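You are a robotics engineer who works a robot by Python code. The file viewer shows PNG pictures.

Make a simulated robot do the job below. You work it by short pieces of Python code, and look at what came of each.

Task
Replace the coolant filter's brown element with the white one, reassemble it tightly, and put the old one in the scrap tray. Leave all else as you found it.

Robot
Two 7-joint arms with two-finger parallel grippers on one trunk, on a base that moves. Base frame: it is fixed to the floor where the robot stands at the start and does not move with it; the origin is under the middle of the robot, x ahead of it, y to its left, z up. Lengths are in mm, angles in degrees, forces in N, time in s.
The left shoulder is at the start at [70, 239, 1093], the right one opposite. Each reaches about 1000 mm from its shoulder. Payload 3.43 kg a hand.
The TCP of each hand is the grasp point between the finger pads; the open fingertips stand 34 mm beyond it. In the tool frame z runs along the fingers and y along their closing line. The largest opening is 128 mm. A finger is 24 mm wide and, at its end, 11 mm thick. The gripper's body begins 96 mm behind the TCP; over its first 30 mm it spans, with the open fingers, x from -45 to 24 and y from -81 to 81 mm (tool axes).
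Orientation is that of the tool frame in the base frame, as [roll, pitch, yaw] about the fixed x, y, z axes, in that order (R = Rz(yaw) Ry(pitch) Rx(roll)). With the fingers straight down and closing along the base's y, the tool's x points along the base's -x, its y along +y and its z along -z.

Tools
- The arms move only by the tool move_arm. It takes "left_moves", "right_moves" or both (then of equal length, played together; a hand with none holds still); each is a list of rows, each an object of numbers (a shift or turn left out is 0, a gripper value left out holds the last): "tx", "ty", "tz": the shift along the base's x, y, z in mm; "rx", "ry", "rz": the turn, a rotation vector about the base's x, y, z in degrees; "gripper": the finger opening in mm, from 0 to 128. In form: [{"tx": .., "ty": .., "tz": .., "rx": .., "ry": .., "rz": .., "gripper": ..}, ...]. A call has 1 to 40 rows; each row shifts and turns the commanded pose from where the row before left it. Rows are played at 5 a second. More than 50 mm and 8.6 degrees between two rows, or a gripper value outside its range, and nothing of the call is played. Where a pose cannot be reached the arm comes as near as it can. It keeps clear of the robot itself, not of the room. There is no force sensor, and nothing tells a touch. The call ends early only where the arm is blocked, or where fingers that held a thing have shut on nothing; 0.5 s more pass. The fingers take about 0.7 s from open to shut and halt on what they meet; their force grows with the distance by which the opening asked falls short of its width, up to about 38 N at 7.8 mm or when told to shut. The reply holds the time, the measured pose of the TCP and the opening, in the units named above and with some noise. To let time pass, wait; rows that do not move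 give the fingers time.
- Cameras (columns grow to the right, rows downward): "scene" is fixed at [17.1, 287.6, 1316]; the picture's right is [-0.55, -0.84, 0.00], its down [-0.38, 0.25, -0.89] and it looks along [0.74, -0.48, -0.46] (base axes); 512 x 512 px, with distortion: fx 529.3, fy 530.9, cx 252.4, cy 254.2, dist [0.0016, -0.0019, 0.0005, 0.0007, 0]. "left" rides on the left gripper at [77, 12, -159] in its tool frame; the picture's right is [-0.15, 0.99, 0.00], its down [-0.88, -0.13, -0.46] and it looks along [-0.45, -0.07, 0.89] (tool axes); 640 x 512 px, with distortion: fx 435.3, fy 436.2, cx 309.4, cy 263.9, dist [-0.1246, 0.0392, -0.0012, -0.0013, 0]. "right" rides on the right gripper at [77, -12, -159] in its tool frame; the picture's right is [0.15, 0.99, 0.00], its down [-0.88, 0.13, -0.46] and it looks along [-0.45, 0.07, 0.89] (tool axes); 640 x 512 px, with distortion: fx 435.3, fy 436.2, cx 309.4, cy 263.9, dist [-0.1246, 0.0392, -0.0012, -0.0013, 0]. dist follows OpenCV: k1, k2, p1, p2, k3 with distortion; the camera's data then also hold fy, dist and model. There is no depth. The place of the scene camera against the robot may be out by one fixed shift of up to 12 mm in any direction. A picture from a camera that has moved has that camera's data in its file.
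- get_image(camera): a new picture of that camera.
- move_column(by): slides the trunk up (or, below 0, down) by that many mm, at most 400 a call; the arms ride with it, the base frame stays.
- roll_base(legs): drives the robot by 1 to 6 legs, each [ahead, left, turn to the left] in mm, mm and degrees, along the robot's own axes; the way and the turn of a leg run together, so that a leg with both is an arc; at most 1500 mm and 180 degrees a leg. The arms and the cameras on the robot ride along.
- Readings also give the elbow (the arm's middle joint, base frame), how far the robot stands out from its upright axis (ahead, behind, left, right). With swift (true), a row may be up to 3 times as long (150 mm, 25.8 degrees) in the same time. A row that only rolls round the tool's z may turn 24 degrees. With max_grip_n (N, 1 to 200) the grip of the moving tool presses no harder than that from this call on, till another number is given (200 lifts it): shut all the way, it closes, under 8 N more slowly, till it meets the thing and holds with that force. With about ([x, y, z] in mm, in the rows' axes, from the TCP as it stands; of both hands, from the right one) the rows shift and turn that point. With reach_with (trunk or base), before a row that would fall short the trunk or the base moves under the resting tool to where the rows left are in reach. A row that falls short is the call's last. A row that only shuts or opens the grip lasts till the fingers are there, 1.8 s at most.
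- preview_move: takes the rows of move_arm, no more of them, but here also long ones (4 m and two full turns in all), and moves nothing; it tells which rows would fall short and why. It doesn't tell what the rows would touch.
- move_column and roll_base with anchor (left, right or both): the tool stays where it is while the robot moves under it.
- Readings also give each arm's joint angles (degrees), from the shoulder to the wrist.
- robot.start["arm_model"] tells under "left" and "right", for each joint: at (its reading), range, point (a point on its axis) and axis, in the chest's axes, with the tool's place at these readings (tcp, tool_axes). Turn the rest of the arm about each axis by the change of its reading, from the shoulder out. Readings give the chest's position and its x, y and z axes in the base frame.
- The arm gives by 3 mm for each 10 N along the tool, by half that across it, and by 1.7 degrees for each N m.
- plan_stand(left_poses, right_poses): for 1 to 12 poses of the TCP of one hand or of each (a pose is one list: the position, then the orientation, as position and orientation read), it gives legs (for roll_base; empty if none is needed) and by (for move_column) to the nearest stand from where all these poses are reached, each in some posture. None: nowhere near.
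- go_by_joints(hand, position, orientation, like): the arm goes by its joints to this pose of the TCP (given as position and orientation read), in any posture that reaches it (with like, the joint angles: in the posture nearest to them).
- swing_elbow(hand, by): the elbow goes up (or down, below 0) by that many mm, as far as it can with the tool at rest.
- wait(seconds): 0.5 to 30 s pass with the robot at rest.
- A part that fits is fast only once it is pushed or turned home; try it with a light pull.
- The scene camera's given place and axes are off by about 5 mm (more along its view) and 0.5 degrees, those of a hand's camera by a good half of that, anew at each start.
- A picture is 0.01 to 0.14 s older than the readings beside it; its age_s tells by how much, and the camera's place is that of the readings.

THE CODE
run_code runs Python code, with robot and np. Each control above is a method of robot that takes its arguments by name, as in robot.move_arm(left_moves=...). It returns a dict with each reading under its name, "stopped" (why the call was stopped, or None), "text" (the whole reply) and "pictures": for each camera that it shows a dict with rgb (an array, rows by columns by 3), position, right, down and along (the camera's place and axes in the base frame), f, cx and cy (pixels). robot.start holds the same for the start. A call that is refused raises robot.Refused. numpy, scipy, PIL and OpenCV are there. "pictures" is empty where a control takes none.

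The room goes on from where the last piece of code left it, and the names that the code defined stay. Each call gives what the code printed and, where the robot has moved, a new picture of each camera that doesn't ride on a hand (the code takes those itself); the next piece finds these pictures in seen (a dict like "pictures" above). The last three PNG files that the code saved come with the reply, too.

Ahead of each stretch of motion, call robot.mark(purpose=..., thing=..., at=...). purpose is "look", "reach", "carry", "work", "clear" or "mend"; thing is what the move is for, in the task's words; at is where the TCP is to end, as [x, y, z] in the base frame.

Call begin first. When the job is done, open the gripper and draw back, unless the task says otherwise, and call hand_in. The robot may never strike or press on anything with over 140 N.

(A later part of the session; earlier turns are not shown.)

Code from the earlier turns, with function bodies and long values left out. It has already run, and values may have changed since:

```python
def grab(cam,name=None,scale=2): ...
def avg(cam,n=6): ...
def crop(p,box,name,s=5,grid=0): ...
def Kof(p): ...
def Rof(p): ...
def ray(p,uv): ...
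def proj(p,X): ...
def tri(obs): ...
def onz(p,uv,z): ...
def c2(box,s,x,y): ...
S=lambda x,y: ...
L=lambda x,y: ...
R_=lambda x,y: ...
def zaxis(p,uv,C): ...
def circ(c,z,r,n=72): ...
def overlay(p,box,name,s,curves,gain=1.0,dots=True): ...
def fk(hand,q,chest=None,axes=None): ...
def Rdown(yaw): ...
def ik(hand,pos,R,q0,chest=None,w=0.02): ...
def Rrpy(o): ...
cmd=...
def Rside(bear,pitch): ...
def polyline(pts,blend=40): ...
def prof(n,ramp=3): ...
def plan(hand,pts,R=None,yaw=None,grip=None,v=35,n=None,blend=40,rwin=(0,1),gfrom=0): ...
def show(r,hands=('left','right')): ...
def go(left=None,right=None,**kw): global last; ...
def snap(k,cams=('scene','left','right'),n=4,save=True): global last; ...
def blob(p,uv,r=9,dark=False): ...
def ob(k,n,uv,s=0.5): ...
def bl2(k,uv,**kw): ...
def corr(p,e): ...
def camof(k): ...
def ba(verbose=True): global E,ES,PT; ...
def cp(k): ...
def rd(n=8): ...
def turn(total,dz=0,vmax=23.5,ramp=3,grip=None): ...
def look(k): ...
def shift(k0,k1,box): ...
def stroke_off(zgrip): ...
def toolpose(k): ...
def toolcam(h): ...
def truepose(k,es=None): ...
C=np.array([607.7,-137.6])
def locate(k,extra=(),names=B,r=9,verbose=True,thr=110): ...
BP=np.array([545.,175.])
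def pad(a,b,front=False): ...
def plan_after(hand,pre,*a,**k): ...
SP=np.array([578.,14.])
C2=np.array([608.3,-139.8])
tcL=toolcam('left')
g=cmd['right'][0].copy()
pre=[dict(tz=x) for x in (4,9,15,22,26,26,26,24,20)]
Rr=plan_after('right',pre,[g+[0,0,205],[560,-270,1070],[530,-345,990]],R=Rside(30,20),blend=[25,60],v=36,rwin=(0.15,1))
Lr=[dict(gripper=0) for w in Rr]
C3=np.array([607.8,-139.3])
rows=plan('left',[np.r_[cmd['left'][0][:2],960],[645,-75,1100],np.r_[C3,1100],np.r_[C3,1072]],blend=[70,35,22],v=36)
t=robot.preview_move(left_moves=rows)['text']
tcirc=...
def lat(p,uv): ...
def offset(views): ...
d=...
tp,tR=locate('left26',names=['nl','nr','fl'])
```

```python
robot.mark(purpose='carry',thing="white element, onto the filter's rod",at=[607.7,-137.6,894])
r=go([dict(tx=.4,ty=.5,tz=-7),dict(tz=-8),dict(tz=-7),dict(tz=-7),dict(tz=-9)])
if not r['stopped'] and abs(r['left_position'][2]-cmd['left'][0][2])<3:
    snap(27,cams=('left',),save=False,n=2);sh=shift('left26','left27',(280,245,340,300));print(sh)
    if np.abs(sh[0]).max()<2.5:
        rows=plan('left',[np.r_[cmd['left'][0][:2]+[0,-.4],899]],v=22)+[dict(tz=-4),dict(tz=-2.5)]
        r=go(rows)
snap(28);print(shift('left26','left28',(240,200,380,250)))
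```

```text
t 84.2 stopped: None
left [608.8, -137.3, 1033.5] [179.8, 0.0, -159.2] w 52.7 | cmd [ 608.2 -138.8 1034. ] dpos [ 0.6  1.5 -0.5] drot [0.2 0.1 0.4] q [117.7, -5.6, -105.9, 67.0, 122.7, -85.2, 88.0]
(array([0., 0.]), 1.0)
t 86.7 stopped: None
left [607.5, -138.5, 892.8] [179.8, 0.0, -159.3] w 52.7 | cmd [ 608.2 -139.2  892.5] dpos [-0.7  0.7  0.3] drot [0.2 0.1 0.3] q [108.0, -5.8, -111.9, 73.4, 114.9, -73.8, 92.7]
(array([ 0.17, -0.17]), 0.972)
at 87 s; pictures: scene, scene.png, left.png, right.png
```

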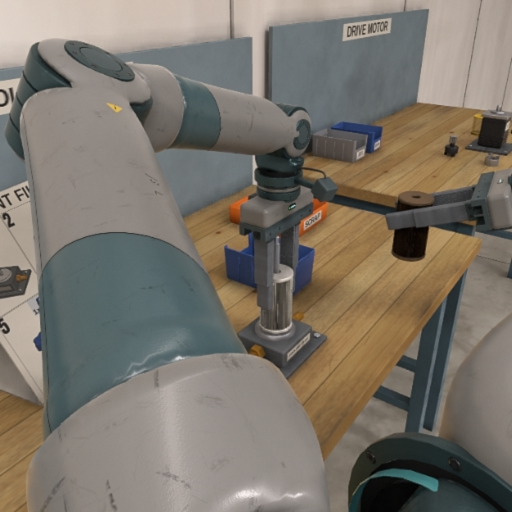

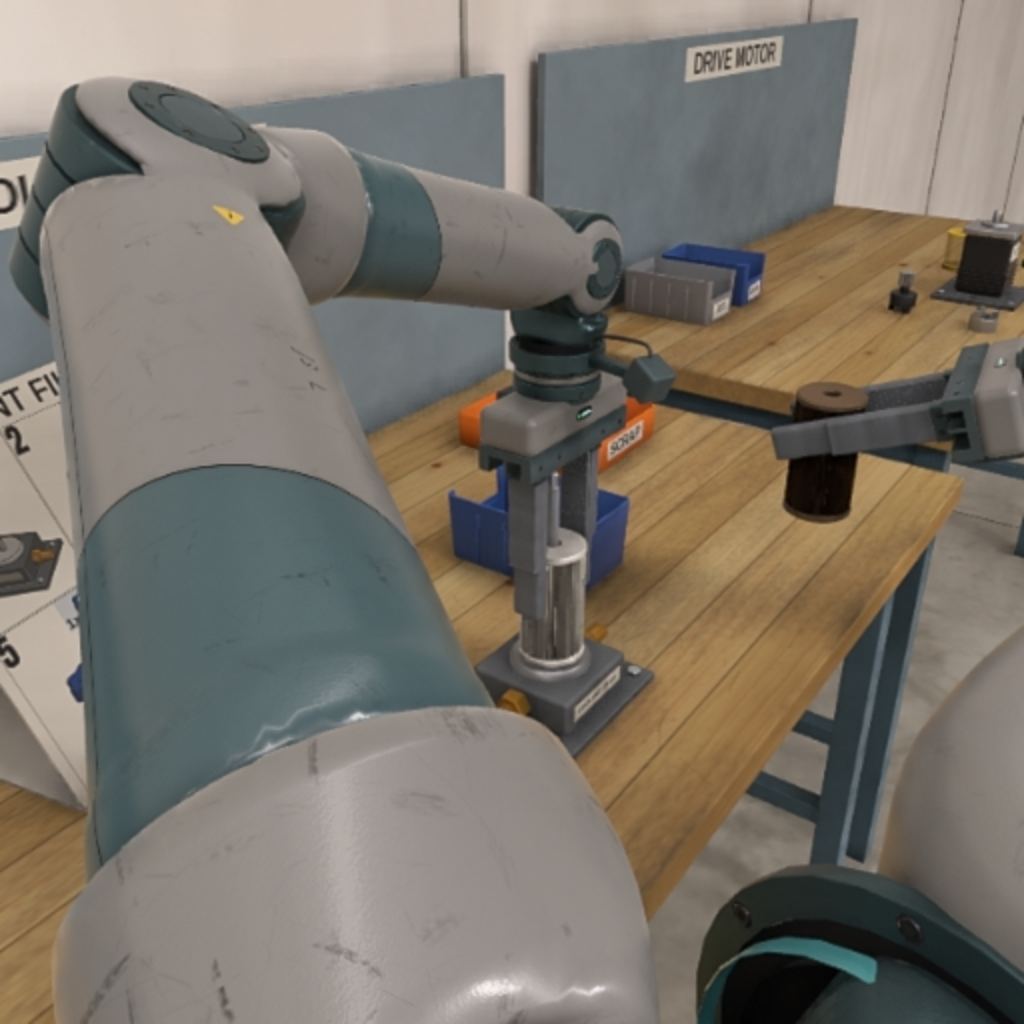

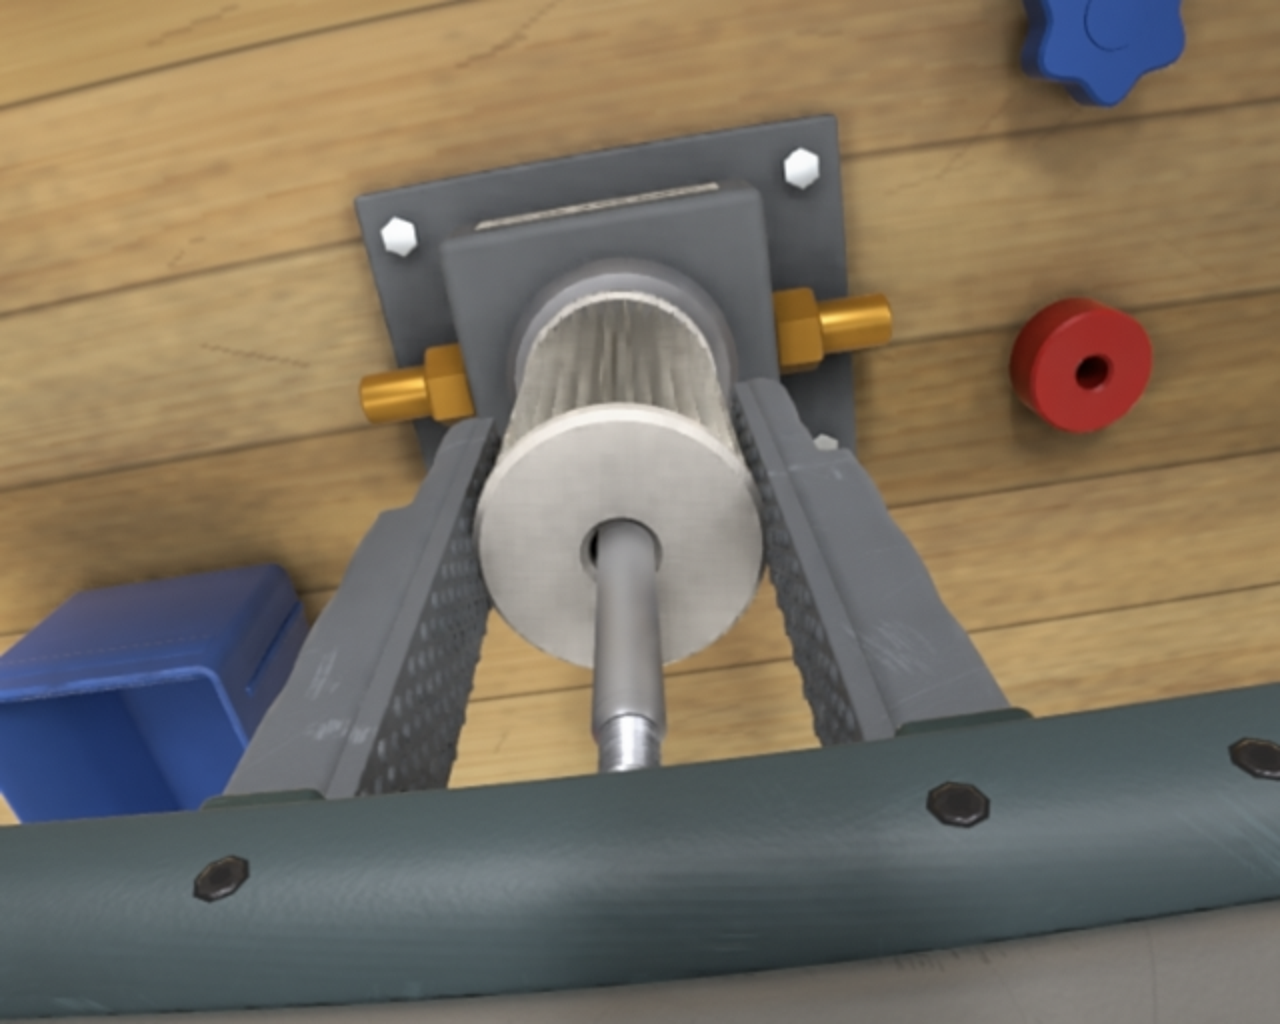

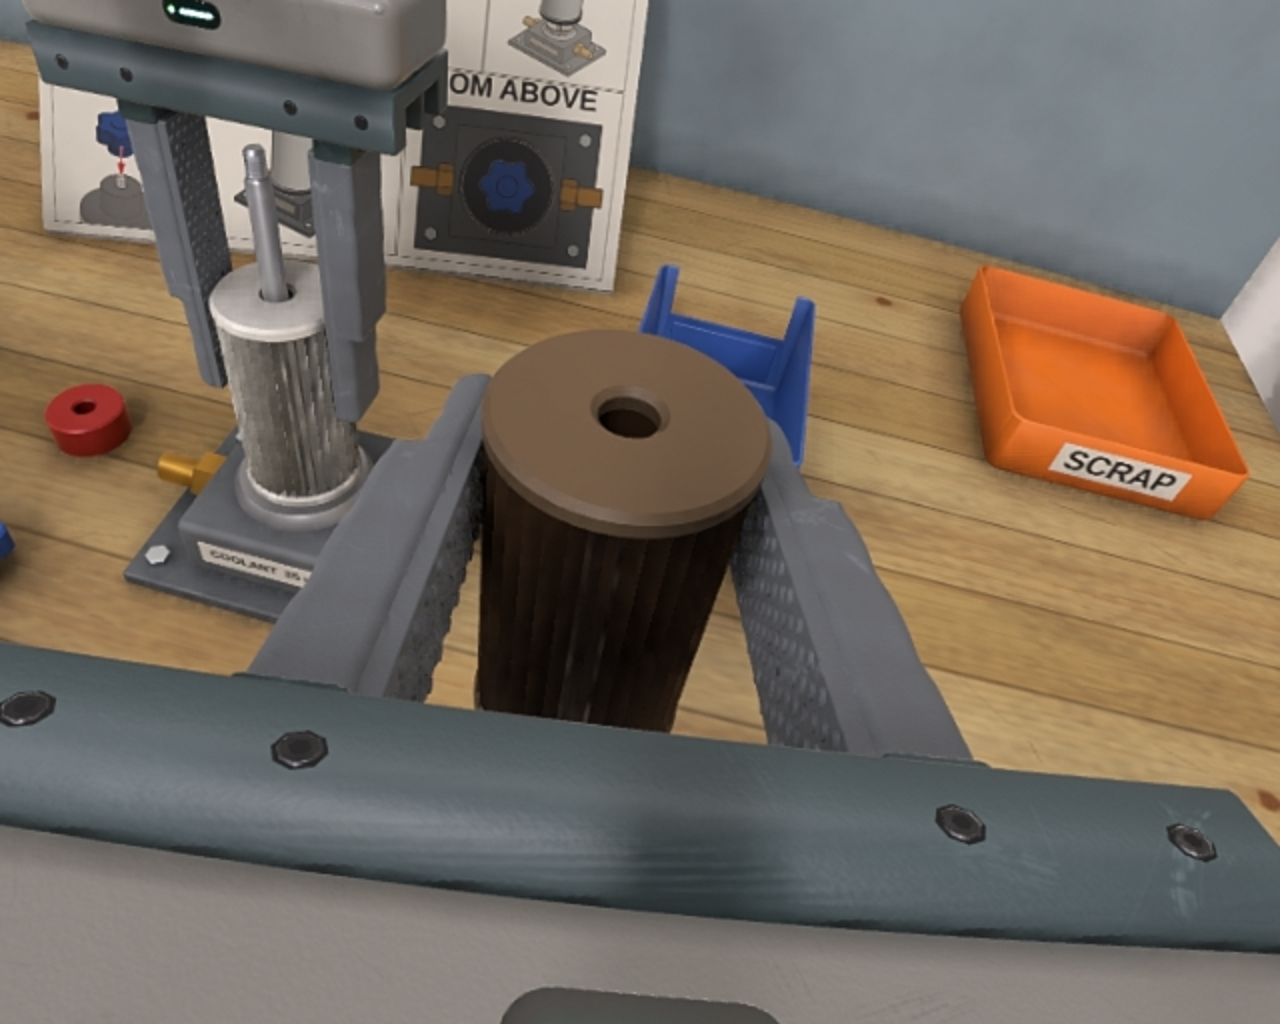

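```python
locate('left28',names=['nl','nr'],r=12)
robot.mark(purpose='work',thing="press the white element onto its seat",at=[607.7,-137.6,892])
r=go([dict(ty=.6,tz=-3),dict(tx=0)])
snap(29,save=False,n=2);locate('left29',names=['nl','nr'],r=12);print(shift('right28','right29',(105,130,155,175)),shift('right28','right29',(200,40,300,130)))
robot.mark(purpose='clear',thing="white element",at=[607.7,-137.6,893])
r=go([dict(tz=2.5,gripper=74),dict(gripper=74)])
robot.mark(purpose='reach',thing="red spacer",at=[578,14,797])
xy=cmd['left'][0][:2].copy()
rows=plan('left',[np.r_[xy,1062],np.r_[SP,1035],np.r_[SP+[0.3,0.3],798.3]],blend=[40,70],v=40,grip=64,gfrom=.6)
t=robot.preview_move(left_moves=rows)['text'];print(len(rows),t)
if t.startswith('every'):
    r=go(rows);snap(30);print(shift('left21','left30',(280,200,340,270)))
```

```text
left28 2 pts; max res 0.5 tcp [ 607.5 -138.3  893.6] z axis [-0.002   0.0028 -1.    ]
t 87.1 stopped: None
left [607.4, -138.4, 892.8] [179.9, 0.0, -159.2] w 52.7 | cmd [ 608.2 -138.6  889.5] dpos [-0.8  0.2  3.3] drot [0.1 0.  0.4] q [107.9, -5.8, -111.9, 73.3, 114.8, -73.7, 92.7]
left29 2 pts; max res 0.6 tcp [ 607.3 -138.2  892.8] z axis [-0.001   0.0016 -1.    ]
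(array([0.5 , 0.83]), 0.99) (array([0.  , 0.17]), 0.993)
t 88.0 stopped: None
left [608.1, -137.7, 890.7] [179.8, 0.0, -159.3] w 73.6 | cmd [ 608.2 -138.6  892. ] dpos [-0.1  0.9 -1.3] drot [0.2 0.1 0.3] q [107.8, -5.8, -111.9, 73.4, 114.7, -73.6, 92.8]
16 every row is in reach
t 91.7 stopped: None
left [580.7, 18.1, 797.8] [180.0, 0.2, -159.2] w 63.5 | cmd [578.3  14.3 798.3] dpos [ 2.4  3.8 -0.5] drot [ 0.1 -0.2  0.4] q [104.5, 13.1, -119.5, 97.9, 101.6, -62.7, 99.0]
(array([-4.5 , -7.17]), 0.989)
at 92 s; pictures: scene, scene.png, left.png, right.png
```

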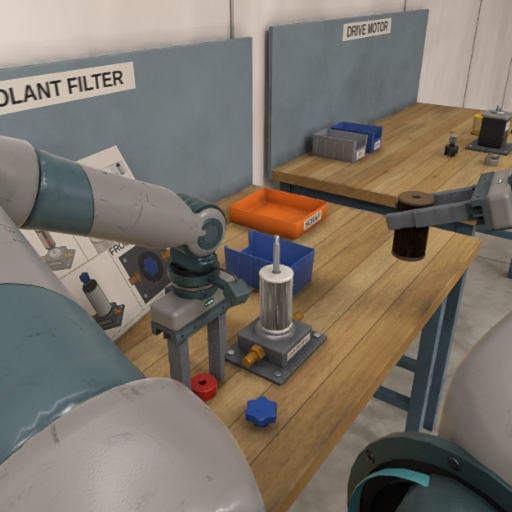

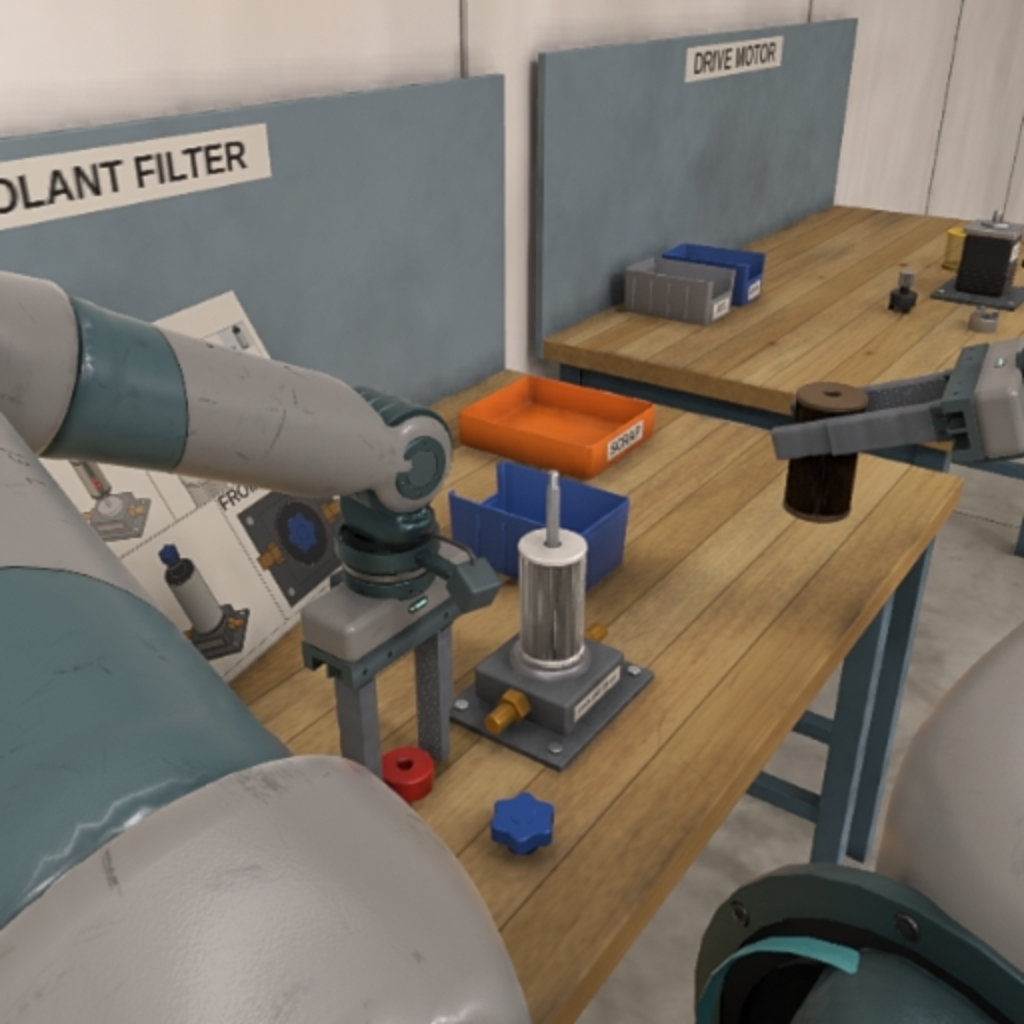

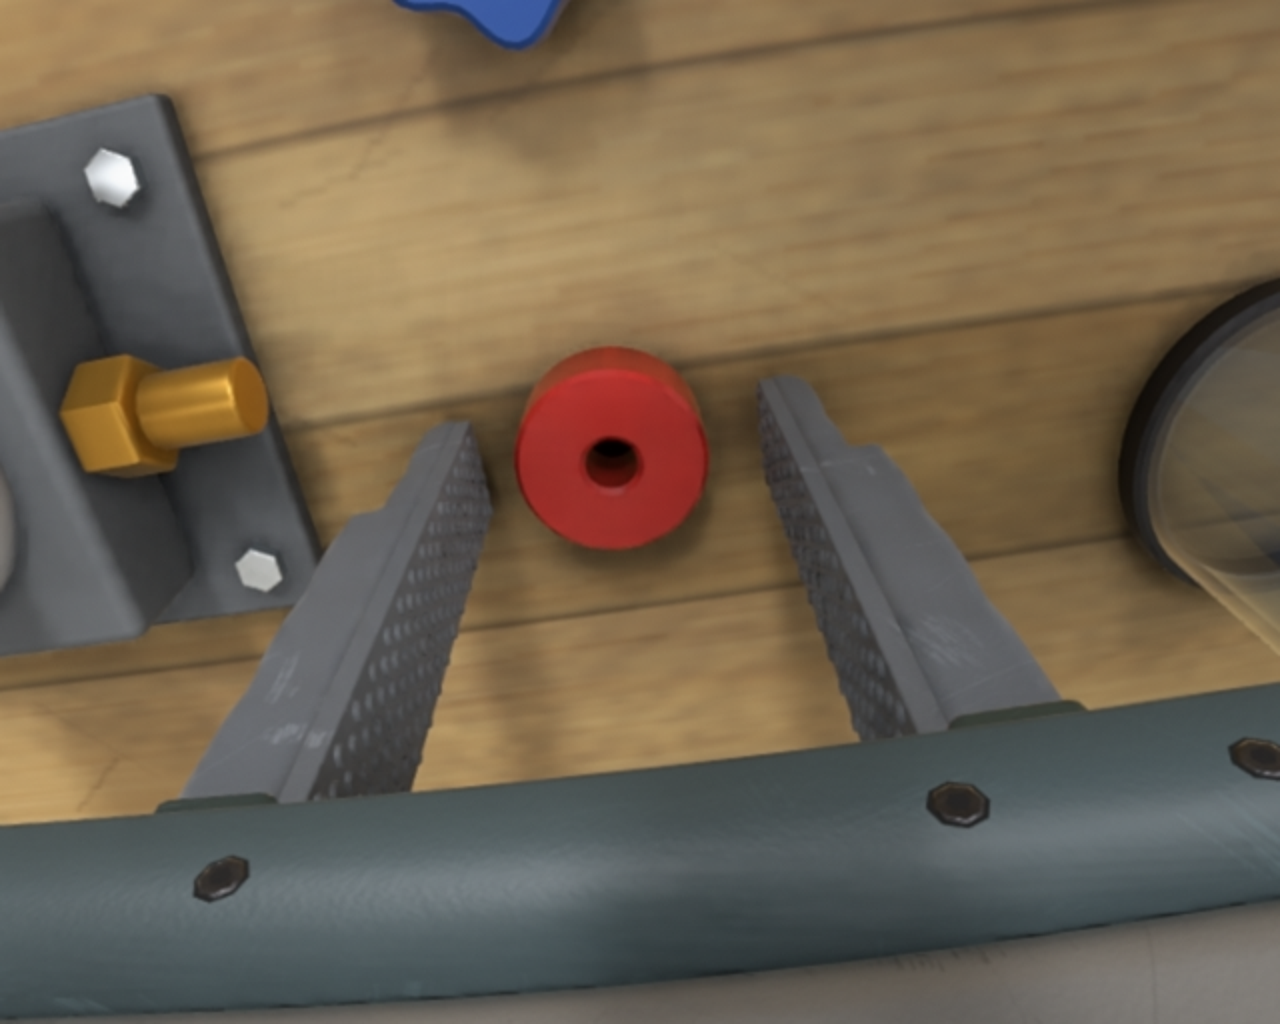

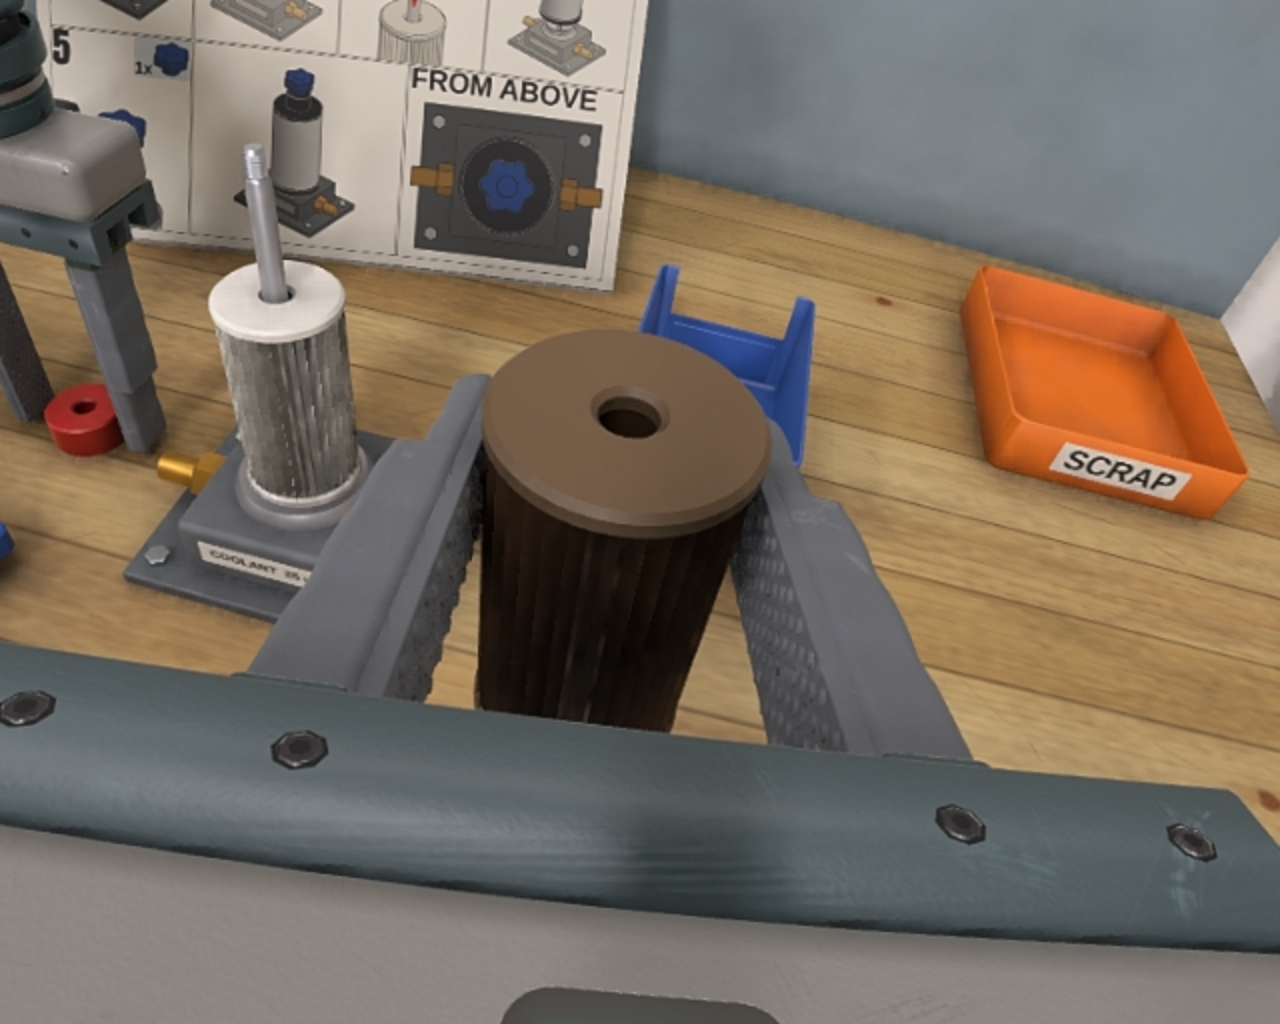

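```python
o=onz(tcL,(306,230.8),18.5);print(o);d=cmd['left'][1]@np.r_[o[:2],0]
r=go([dict(tx=float(d[0]),ty=float(d[1]),gripper=56),dict(gripper=0)])
assert 39<r['left_gripper_width']<43
robot.mark(purpose='carry',thing="red spacer",at=[607.7,-137.6,1023])
xy=cmd['left'][0][:2].copy()
rows=plan('left',[np.r_[xy,960],[596,-80,1052],np.r_[C2,1052],np.r_[C2,1023]],blend=[70,35,22],v=38)
t=robot.preview_move(left_moves=rows)['text'];print(len(rows),t)
if t.startswith('every'):
    r=go(rows);snap(31,save=False)
    tp,tR=locate('left31',names=['nl','nr','fl'])
    locate('right31',[(PT['T'],(126.3,73.8))],names=['nl'])
    cur=[tcirc(tp,tR,38,21),tcirc(tp,tR,18.5,21),circ(C,971.2,3,12)]
    overlay(cp('left31'),(200,60,420,310),'a',4,cur,1.1)
    overlay(cp('right31'),(70,0,180,120),'b',9,cur,1.2)
    overlay(cp('scene31'),(240,170,320,270),'c',10,cur,1.2)
```

```text
[ 2.73229846 -1.47517591 18.5       ]
t 92.6 stopped: None
left [577.5, 15.8, 798.1] [179.9, 0.1, -159.2] w 41.2 | cmd [576.3  12.  798.3] dpos [ 1.2  3.8 -0.2] drot [ 0.1 -0.1  0.4] q [104.5, 12.9, -119.4, 98.4, 101.5, -62.7, 99.7]
12 every row is in reach
t 95.6 stopped: None
left [606.5, -138.1, 1022.5] [180.0, 0.1, -159.2] w 41.2 | cmd [ 608.3 -139.8 1023. ] dpos [-1.8  1.7 -0.5] drot [ 0.  -0.1  0.4] q [117.2, -5.5, -106.1, 68.2, 122.0, -84.1, 88.9]
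left31 3 pts; max res 0.7 tcp [ 606.  -138.2 1021.9] z axis [ 0.0006  0.0004 -1.    ]
right31 2 pts; max res 2.5 tcp [ 528.9 -342.9  991. ] z axis [ 0.8102  0.4723 -0.347 ]
at 96 s; pictures: scene, a.png, b.png, c.png
```

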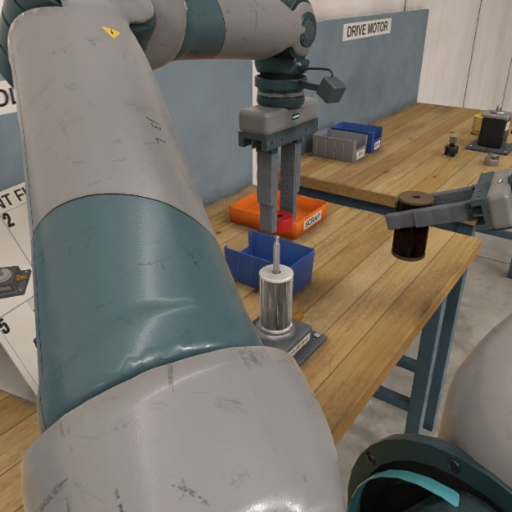

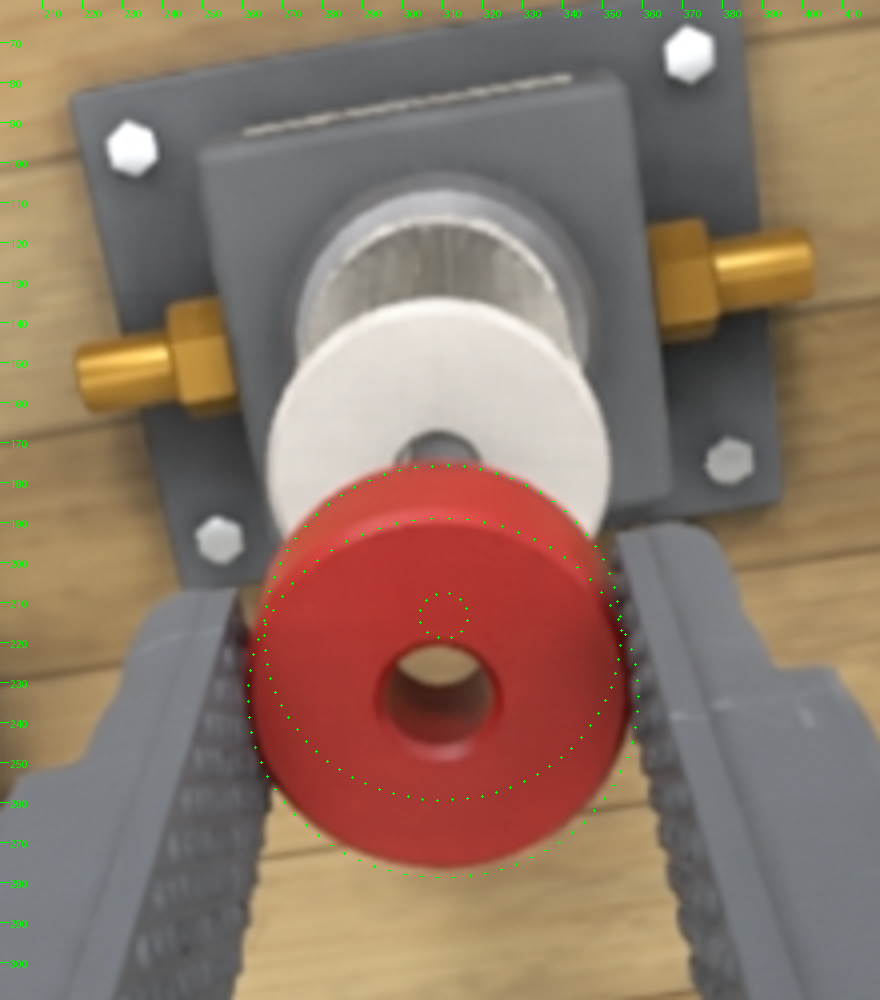

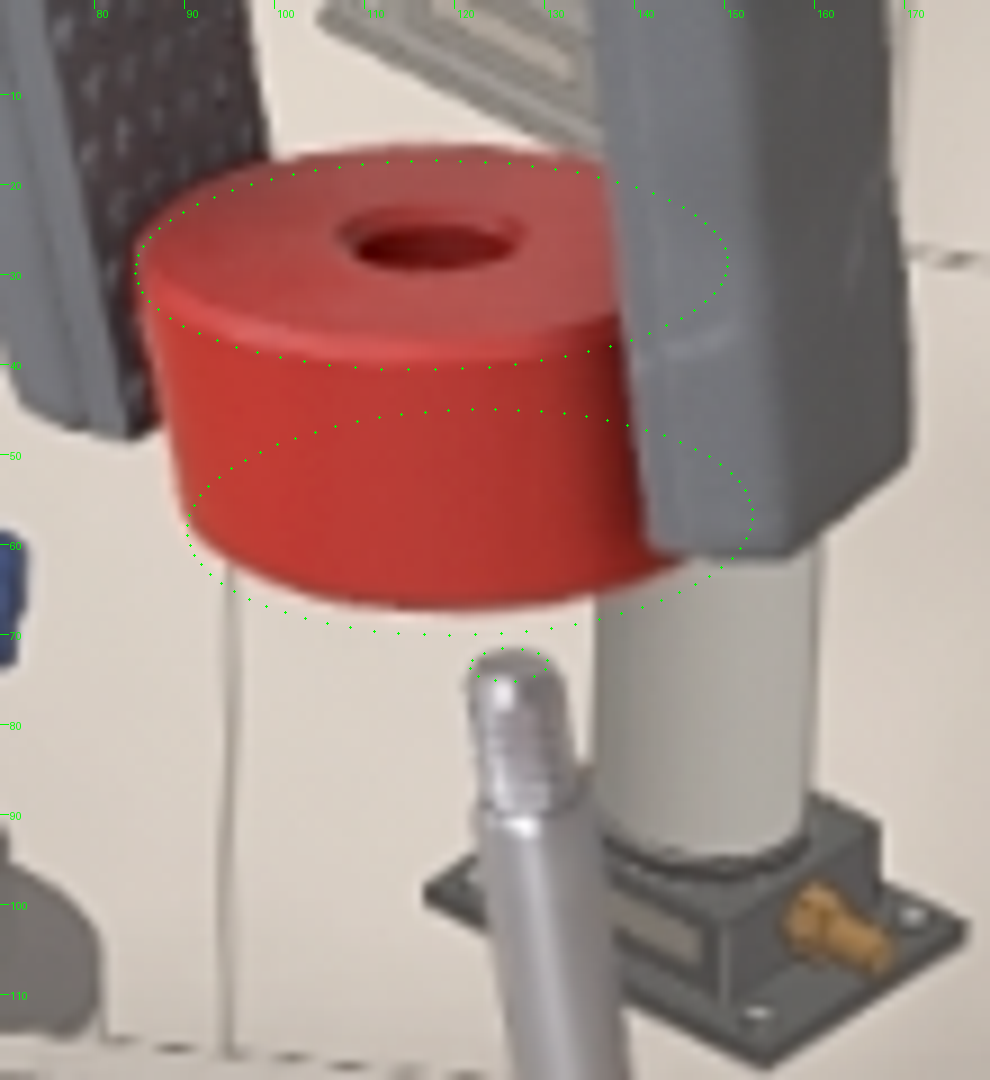

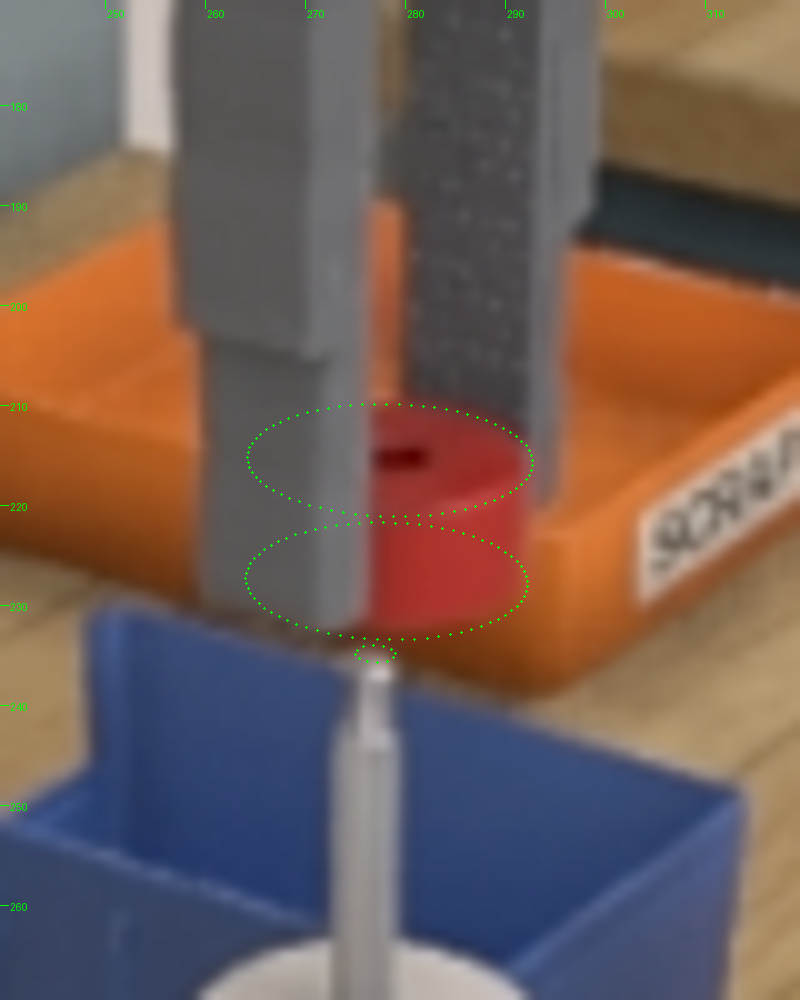

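```python
robot.mark(purpose='carry',thing="red spacer, onto the filter's rod",at=[607.7,-137.6,946])
r=go([dict(tx=1.7,ty=.5,tz=-4),dict(tz=-6),dict(tz=-7),dict(tz=-7),dict(tz=-9)])
if not r['stopped'] and abs(r['left_position'][2]-cmd['left'][0][2])<3:
    snap(32,cams=('left',),save=False,n=2);sh=shift('left31','left32',(280,180,340,215));print(sh)
    if np.abs(sh[0]).max()<2.5:
        r=go(plan('left',[np.r_[cmd['left'][0][:2],949]],v=18)+[dict(tz=-3.5)])
snap(33,save=False);locate('left33',names=['nl','nr','fl'],r=11)
overlay(cp('left33'),(200,100,420,330),'a',4,[],1.1)
overlay(cp('right33'),(70,50,220,280),'b',5,[],1.2)
```

```text
t 97.0 stopped: None
left [608.6, -137.8, 990.9] [179.8, 0.1, -159.2] w 41.2 | cmd [ 610.  -139.3  990. ] dpos [-1.4  1.5  0.9] drot [ 0.2 -0.   0.4] q [114.6, -5.5, -107.1, 69.5, 119.9, -81.9, 89.7]
(array([0., 0.]), 0.99)
t 98.3 stopped: None
left [609.7, -137.5, 945.6] [179.9, 0.1, -159.2] w 41.2 | cmd [ 610.  -139.3  945.5] dpos [-0.3  1.8  0.1] drot [ 0.1 -0.1  0.4] q [111.8, -5.3, -109.4, 72.0, 117.8, -77.7, 91.2]
left33 3 pts; max res 0.8 tcp [ 609.2 -137.8  946.7] z axis [ 0.0006  0.0021 -1.    ]
at 98 s; pictures: scene, a.png, b.png
```

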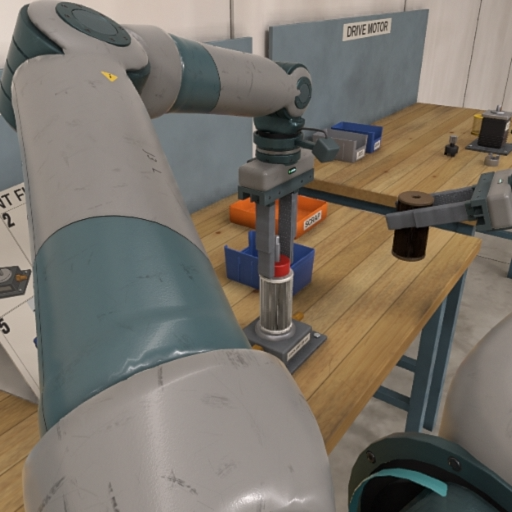

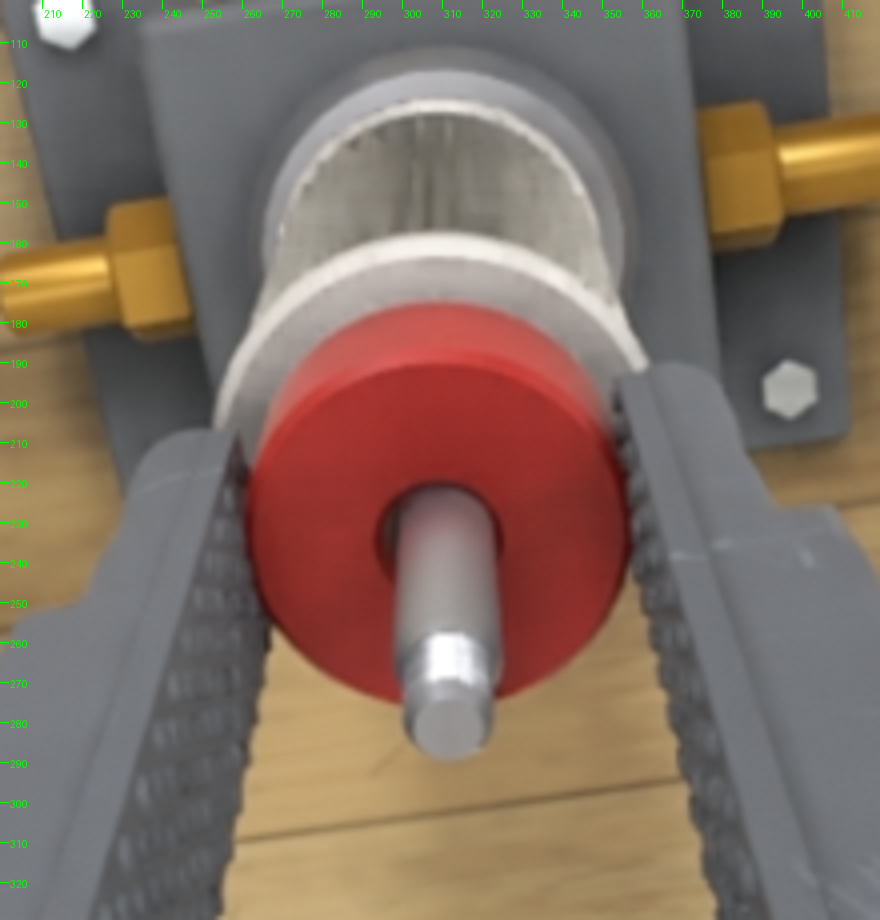

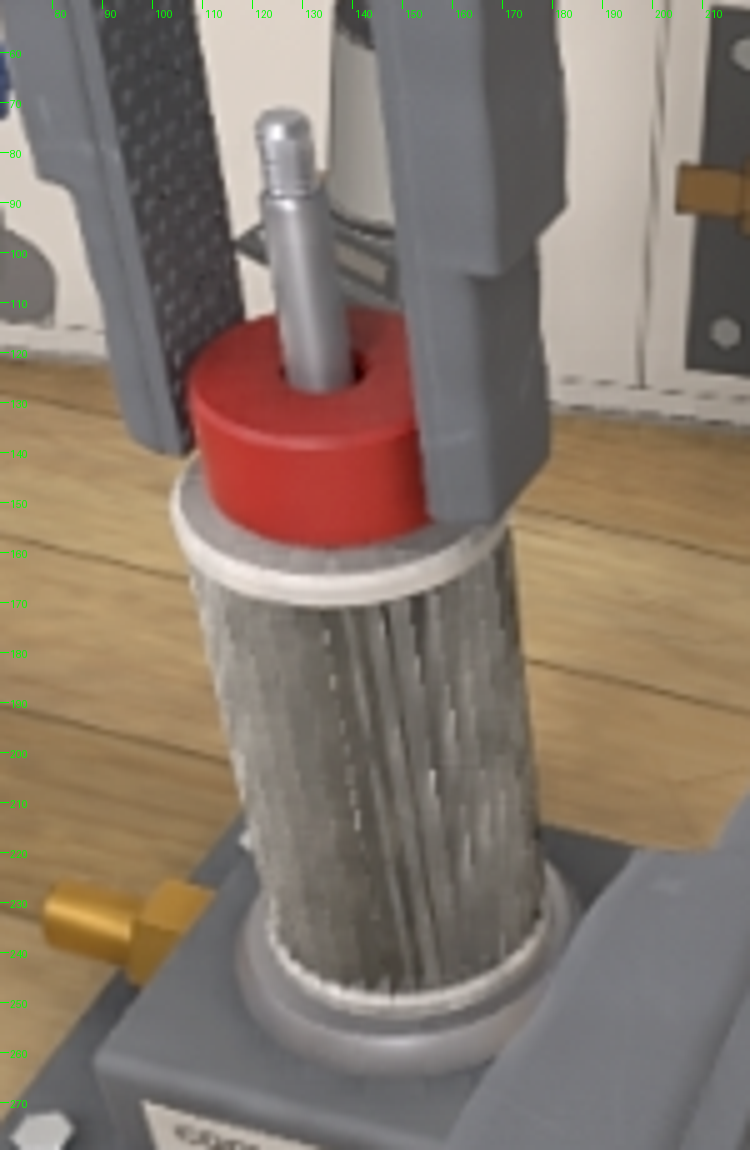

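```python
robot.mark(purpose='clear',thing="red spacer",at=[607.7,-137.6,946])
r=go([dict(tx=-1.2,ty=.2,tz=-.7),dict(gripper=66)])
robot.mark(purpose='reach',thing="clear bowl",at=[544,176,880])
xy=cmd['left'][0][:2].copy()
rows=plan('left',[np.r_[xy,1058],np.r_[BP,1020],np.r_[BP+[0.5,0.5],881]],blend=[40,50],v=40,grip=102,gfrom=.2)
t=robot.preview_move(left_moves=rows)['text'];print(len(rows),t)
if t.startswith('every'):
    r=go(rows);snap(34);print(shift('left17','left34',(270,250,350,345)))
```

```text
t 99.0 stopped: None
left [609.4, -137.6, 943.8] [180.0, 0.1, -159.2] w 66.0 | cmd [ 608.8 -139.1  944.8] dpos [ 0.6  1.5 -1. ] drot [ 0.  -0.1  0.4] q [111.7, -5.4, -109.5, 72.2, 117.6, -77.5, 91.4]
16 every row is in reach
t 102.7 stopped: None
left [545.4, 177.6, 881.3] [179.9, 0.0, -159.2] w 102.2 | cmd [545.5 175.5 881. ] dpos [-0.1  2.1  0.3] drot [0.1 0.  0.4] q [113.2, 36.5, -117.4, 114.2, 102.2, -71.0, 92.0]
(array([ 0. , -7.5]), 0.981)
at 103 s; pictures: scene, scene.png, left.png, right.png
```

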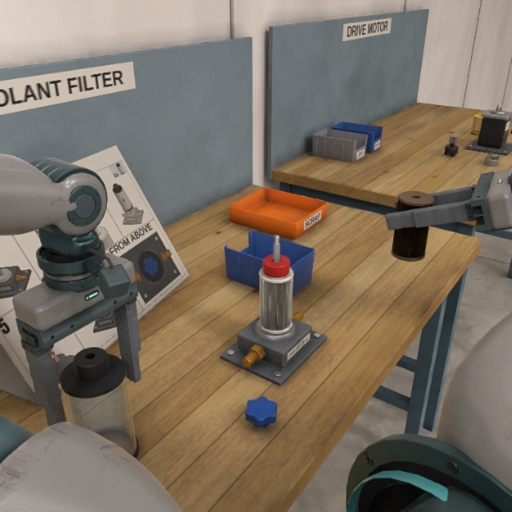

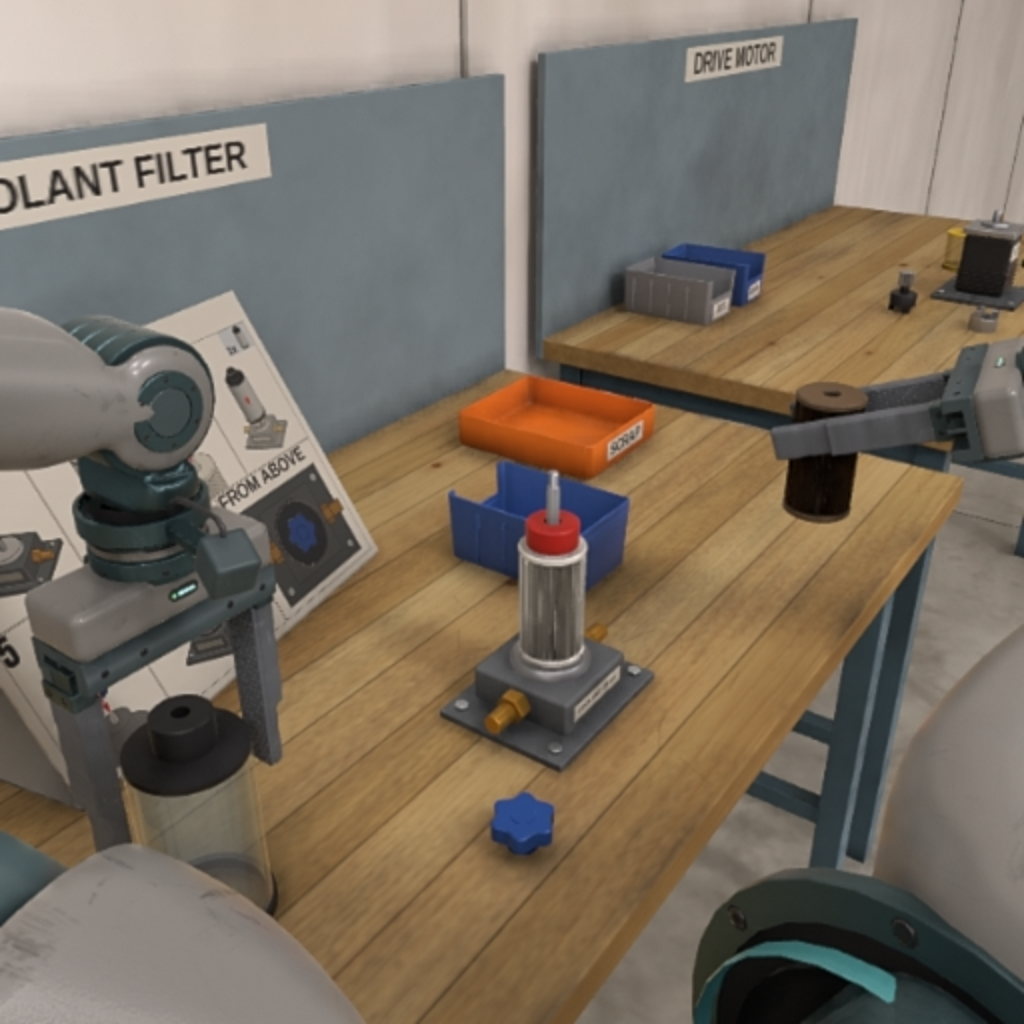

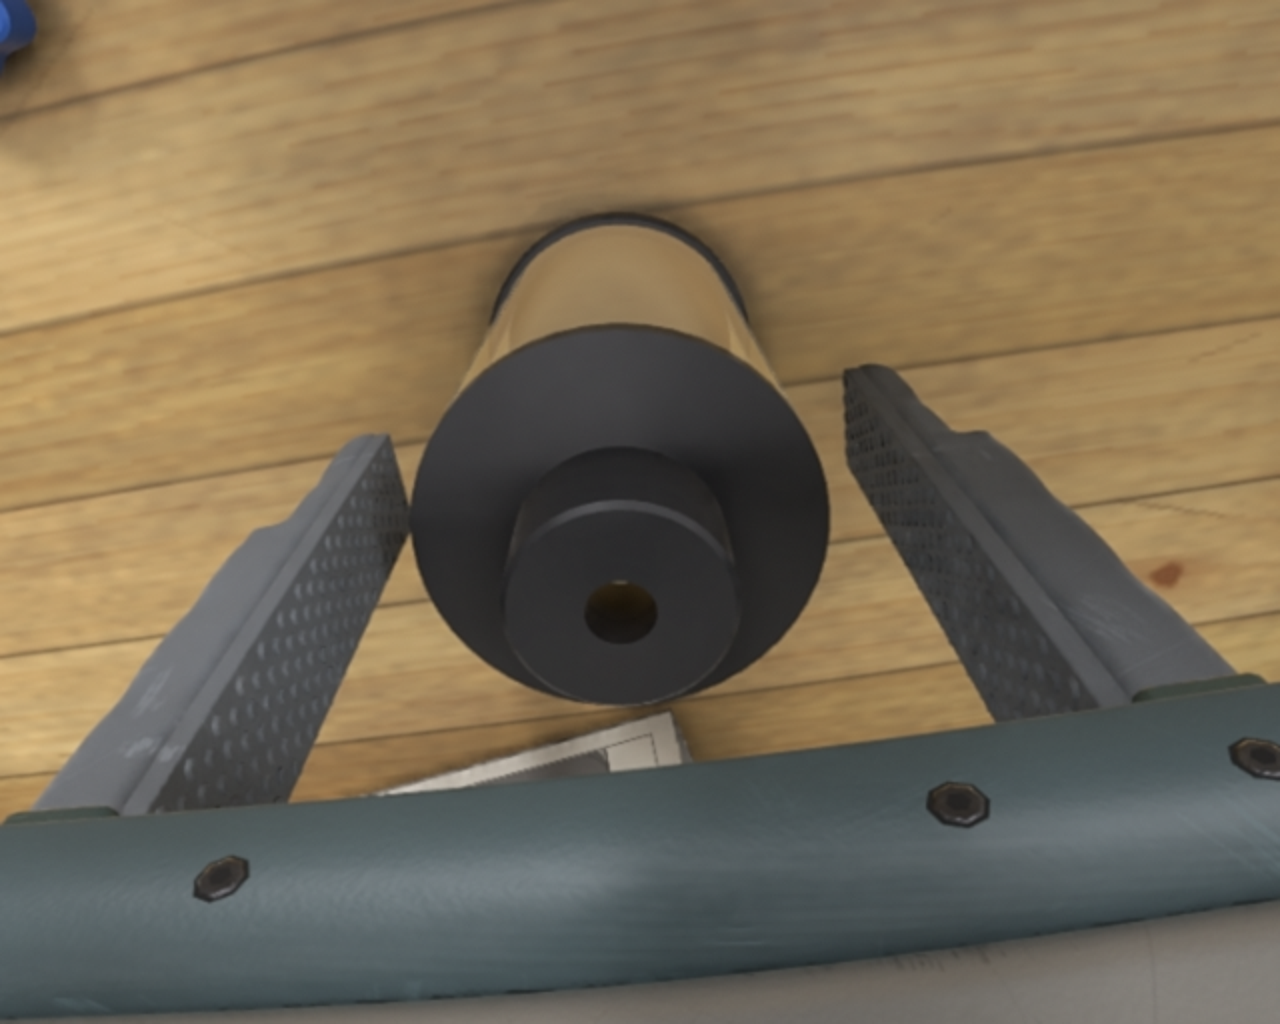

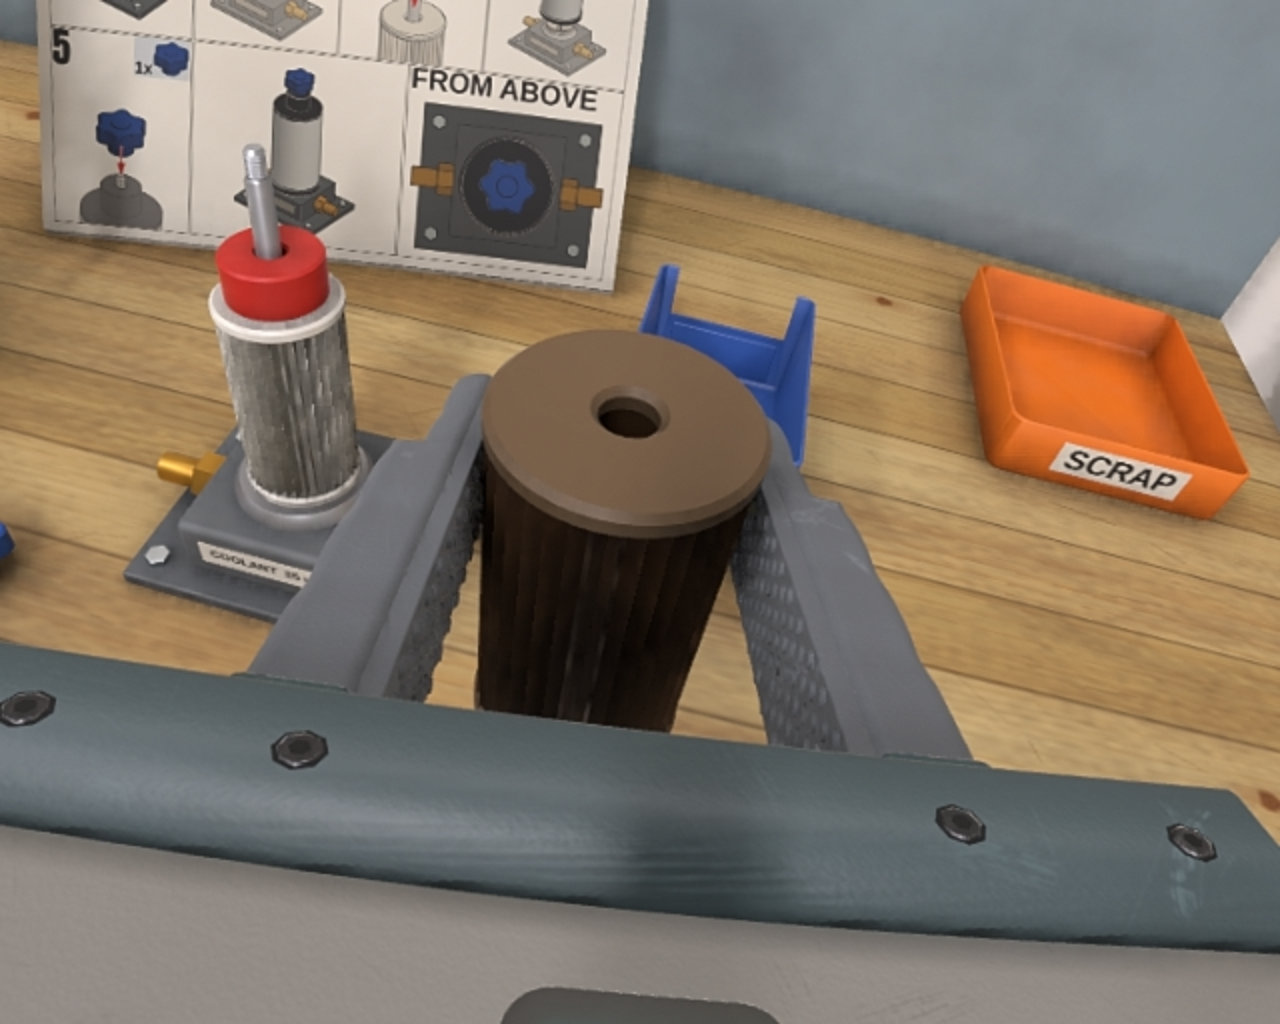

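```python
d=cmd['left'][1]@np.array([1.3,0,0])
r=go([dict(tx=float(d[0]),ty=float(d[1]),tz=-.5,gripper=92),dict(gripper=0)])
assert 74<r['left_gripper_width']<78
robot.mark(purpose='carry',thing="clear bowl, back onto the filter",at=[607.7,-137.6,975])
xy=cmd['left'][0][:2].copy()
C4=np.array([608.8,-139.6])
rows=plan('left',[np.r_[xy,990],[592,-50,1135],np.r_[C4,1135],np.r_[C4,1095]],blend=[70,45,25],v=40)
rows[-1]['tz']-=3
rows=plan_after('left',rows+[dict(tz=-20)]*4,[np.r_[C4,975]],n=1)[:-1]
rem=975-(cmd['left'][0][2]+sum(w['tz'] for w in rows));rows+=[dict(tz=float(rem*f)) for f in (.5,.33,.17)]
t=robot.preview_move(left_moves=rows)['text'];print(len(rows),t,[round(w['tz']) for w in rows])
if t.startswith('every'):
    r=go(rows);snap(35,save=False);print(shift('left15','left35',(270,235,350,285)))
    tp,tR=locate('left35',names=['nl','nr'],r=10)
    locate('right35',[(PT['T'],(126.3,73.8))],names=['nl'])
    cur=[tcirc(tp,tR,120,40.5),tcirc(tp,tR,-16,38),tcirc(tp,tR,-40,5.7,n=16),circ(C,971.2,3,12)]
    overlay(cp('left35'),(190,60,430,370),'a',4,cur,1.2)
    overlay(cp('right35'),(50,0,220,240),'b',5,cur,1.3)
    overlay(cp('scene35'),(240,190,320,320),'c',8,cur,1.3)
```

```text
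t 103.4 stopped: None
left [542.2, 176.7, 882.0] [179.8, 0.0, -159.2] w 76.1 | cmd [544.3 175.  880.5] dpos [-2.1  1.7  1.5] drot [0.2 0.1 0.4] q [113.2, 36.3, -117.4, 114.3, 102.2, -71.0, 92.3]
22 every row is in reach [13, 25, 37, 34, 28, 21, 20, 20, 20, 20, 13, 4, -5, -23, -16, -20, -20, -20, -20, -18, -12, -6]
t 108.2 stopped: None
left [608.7, -139.5, 974.5] [179.8, -0.2, -159.1] w 76.0 | cmd [ 608.8 -139.6  975. ] dpos [-0.1  0.1 -0.5] drot [0.1 0.3 0.5] q [113.9, -5.6, -108.4, 70.4, 119.8, -80.1, 90.2]
(array([ 0.  , -2.67]), 0.986)
left35 2 pts; max res 0.7 tcp [ 609.1 -139.3  974.5] z axis [-0.0037  0.0037 -1.    ]
right35 2 pts; max res 2.8 tcp [ 528.9 -343.1  991.2] z axis [ 0.8103  0.4722 -0.3471]
at 108 s; pictures: scene, a.png, b.png, c.png
```

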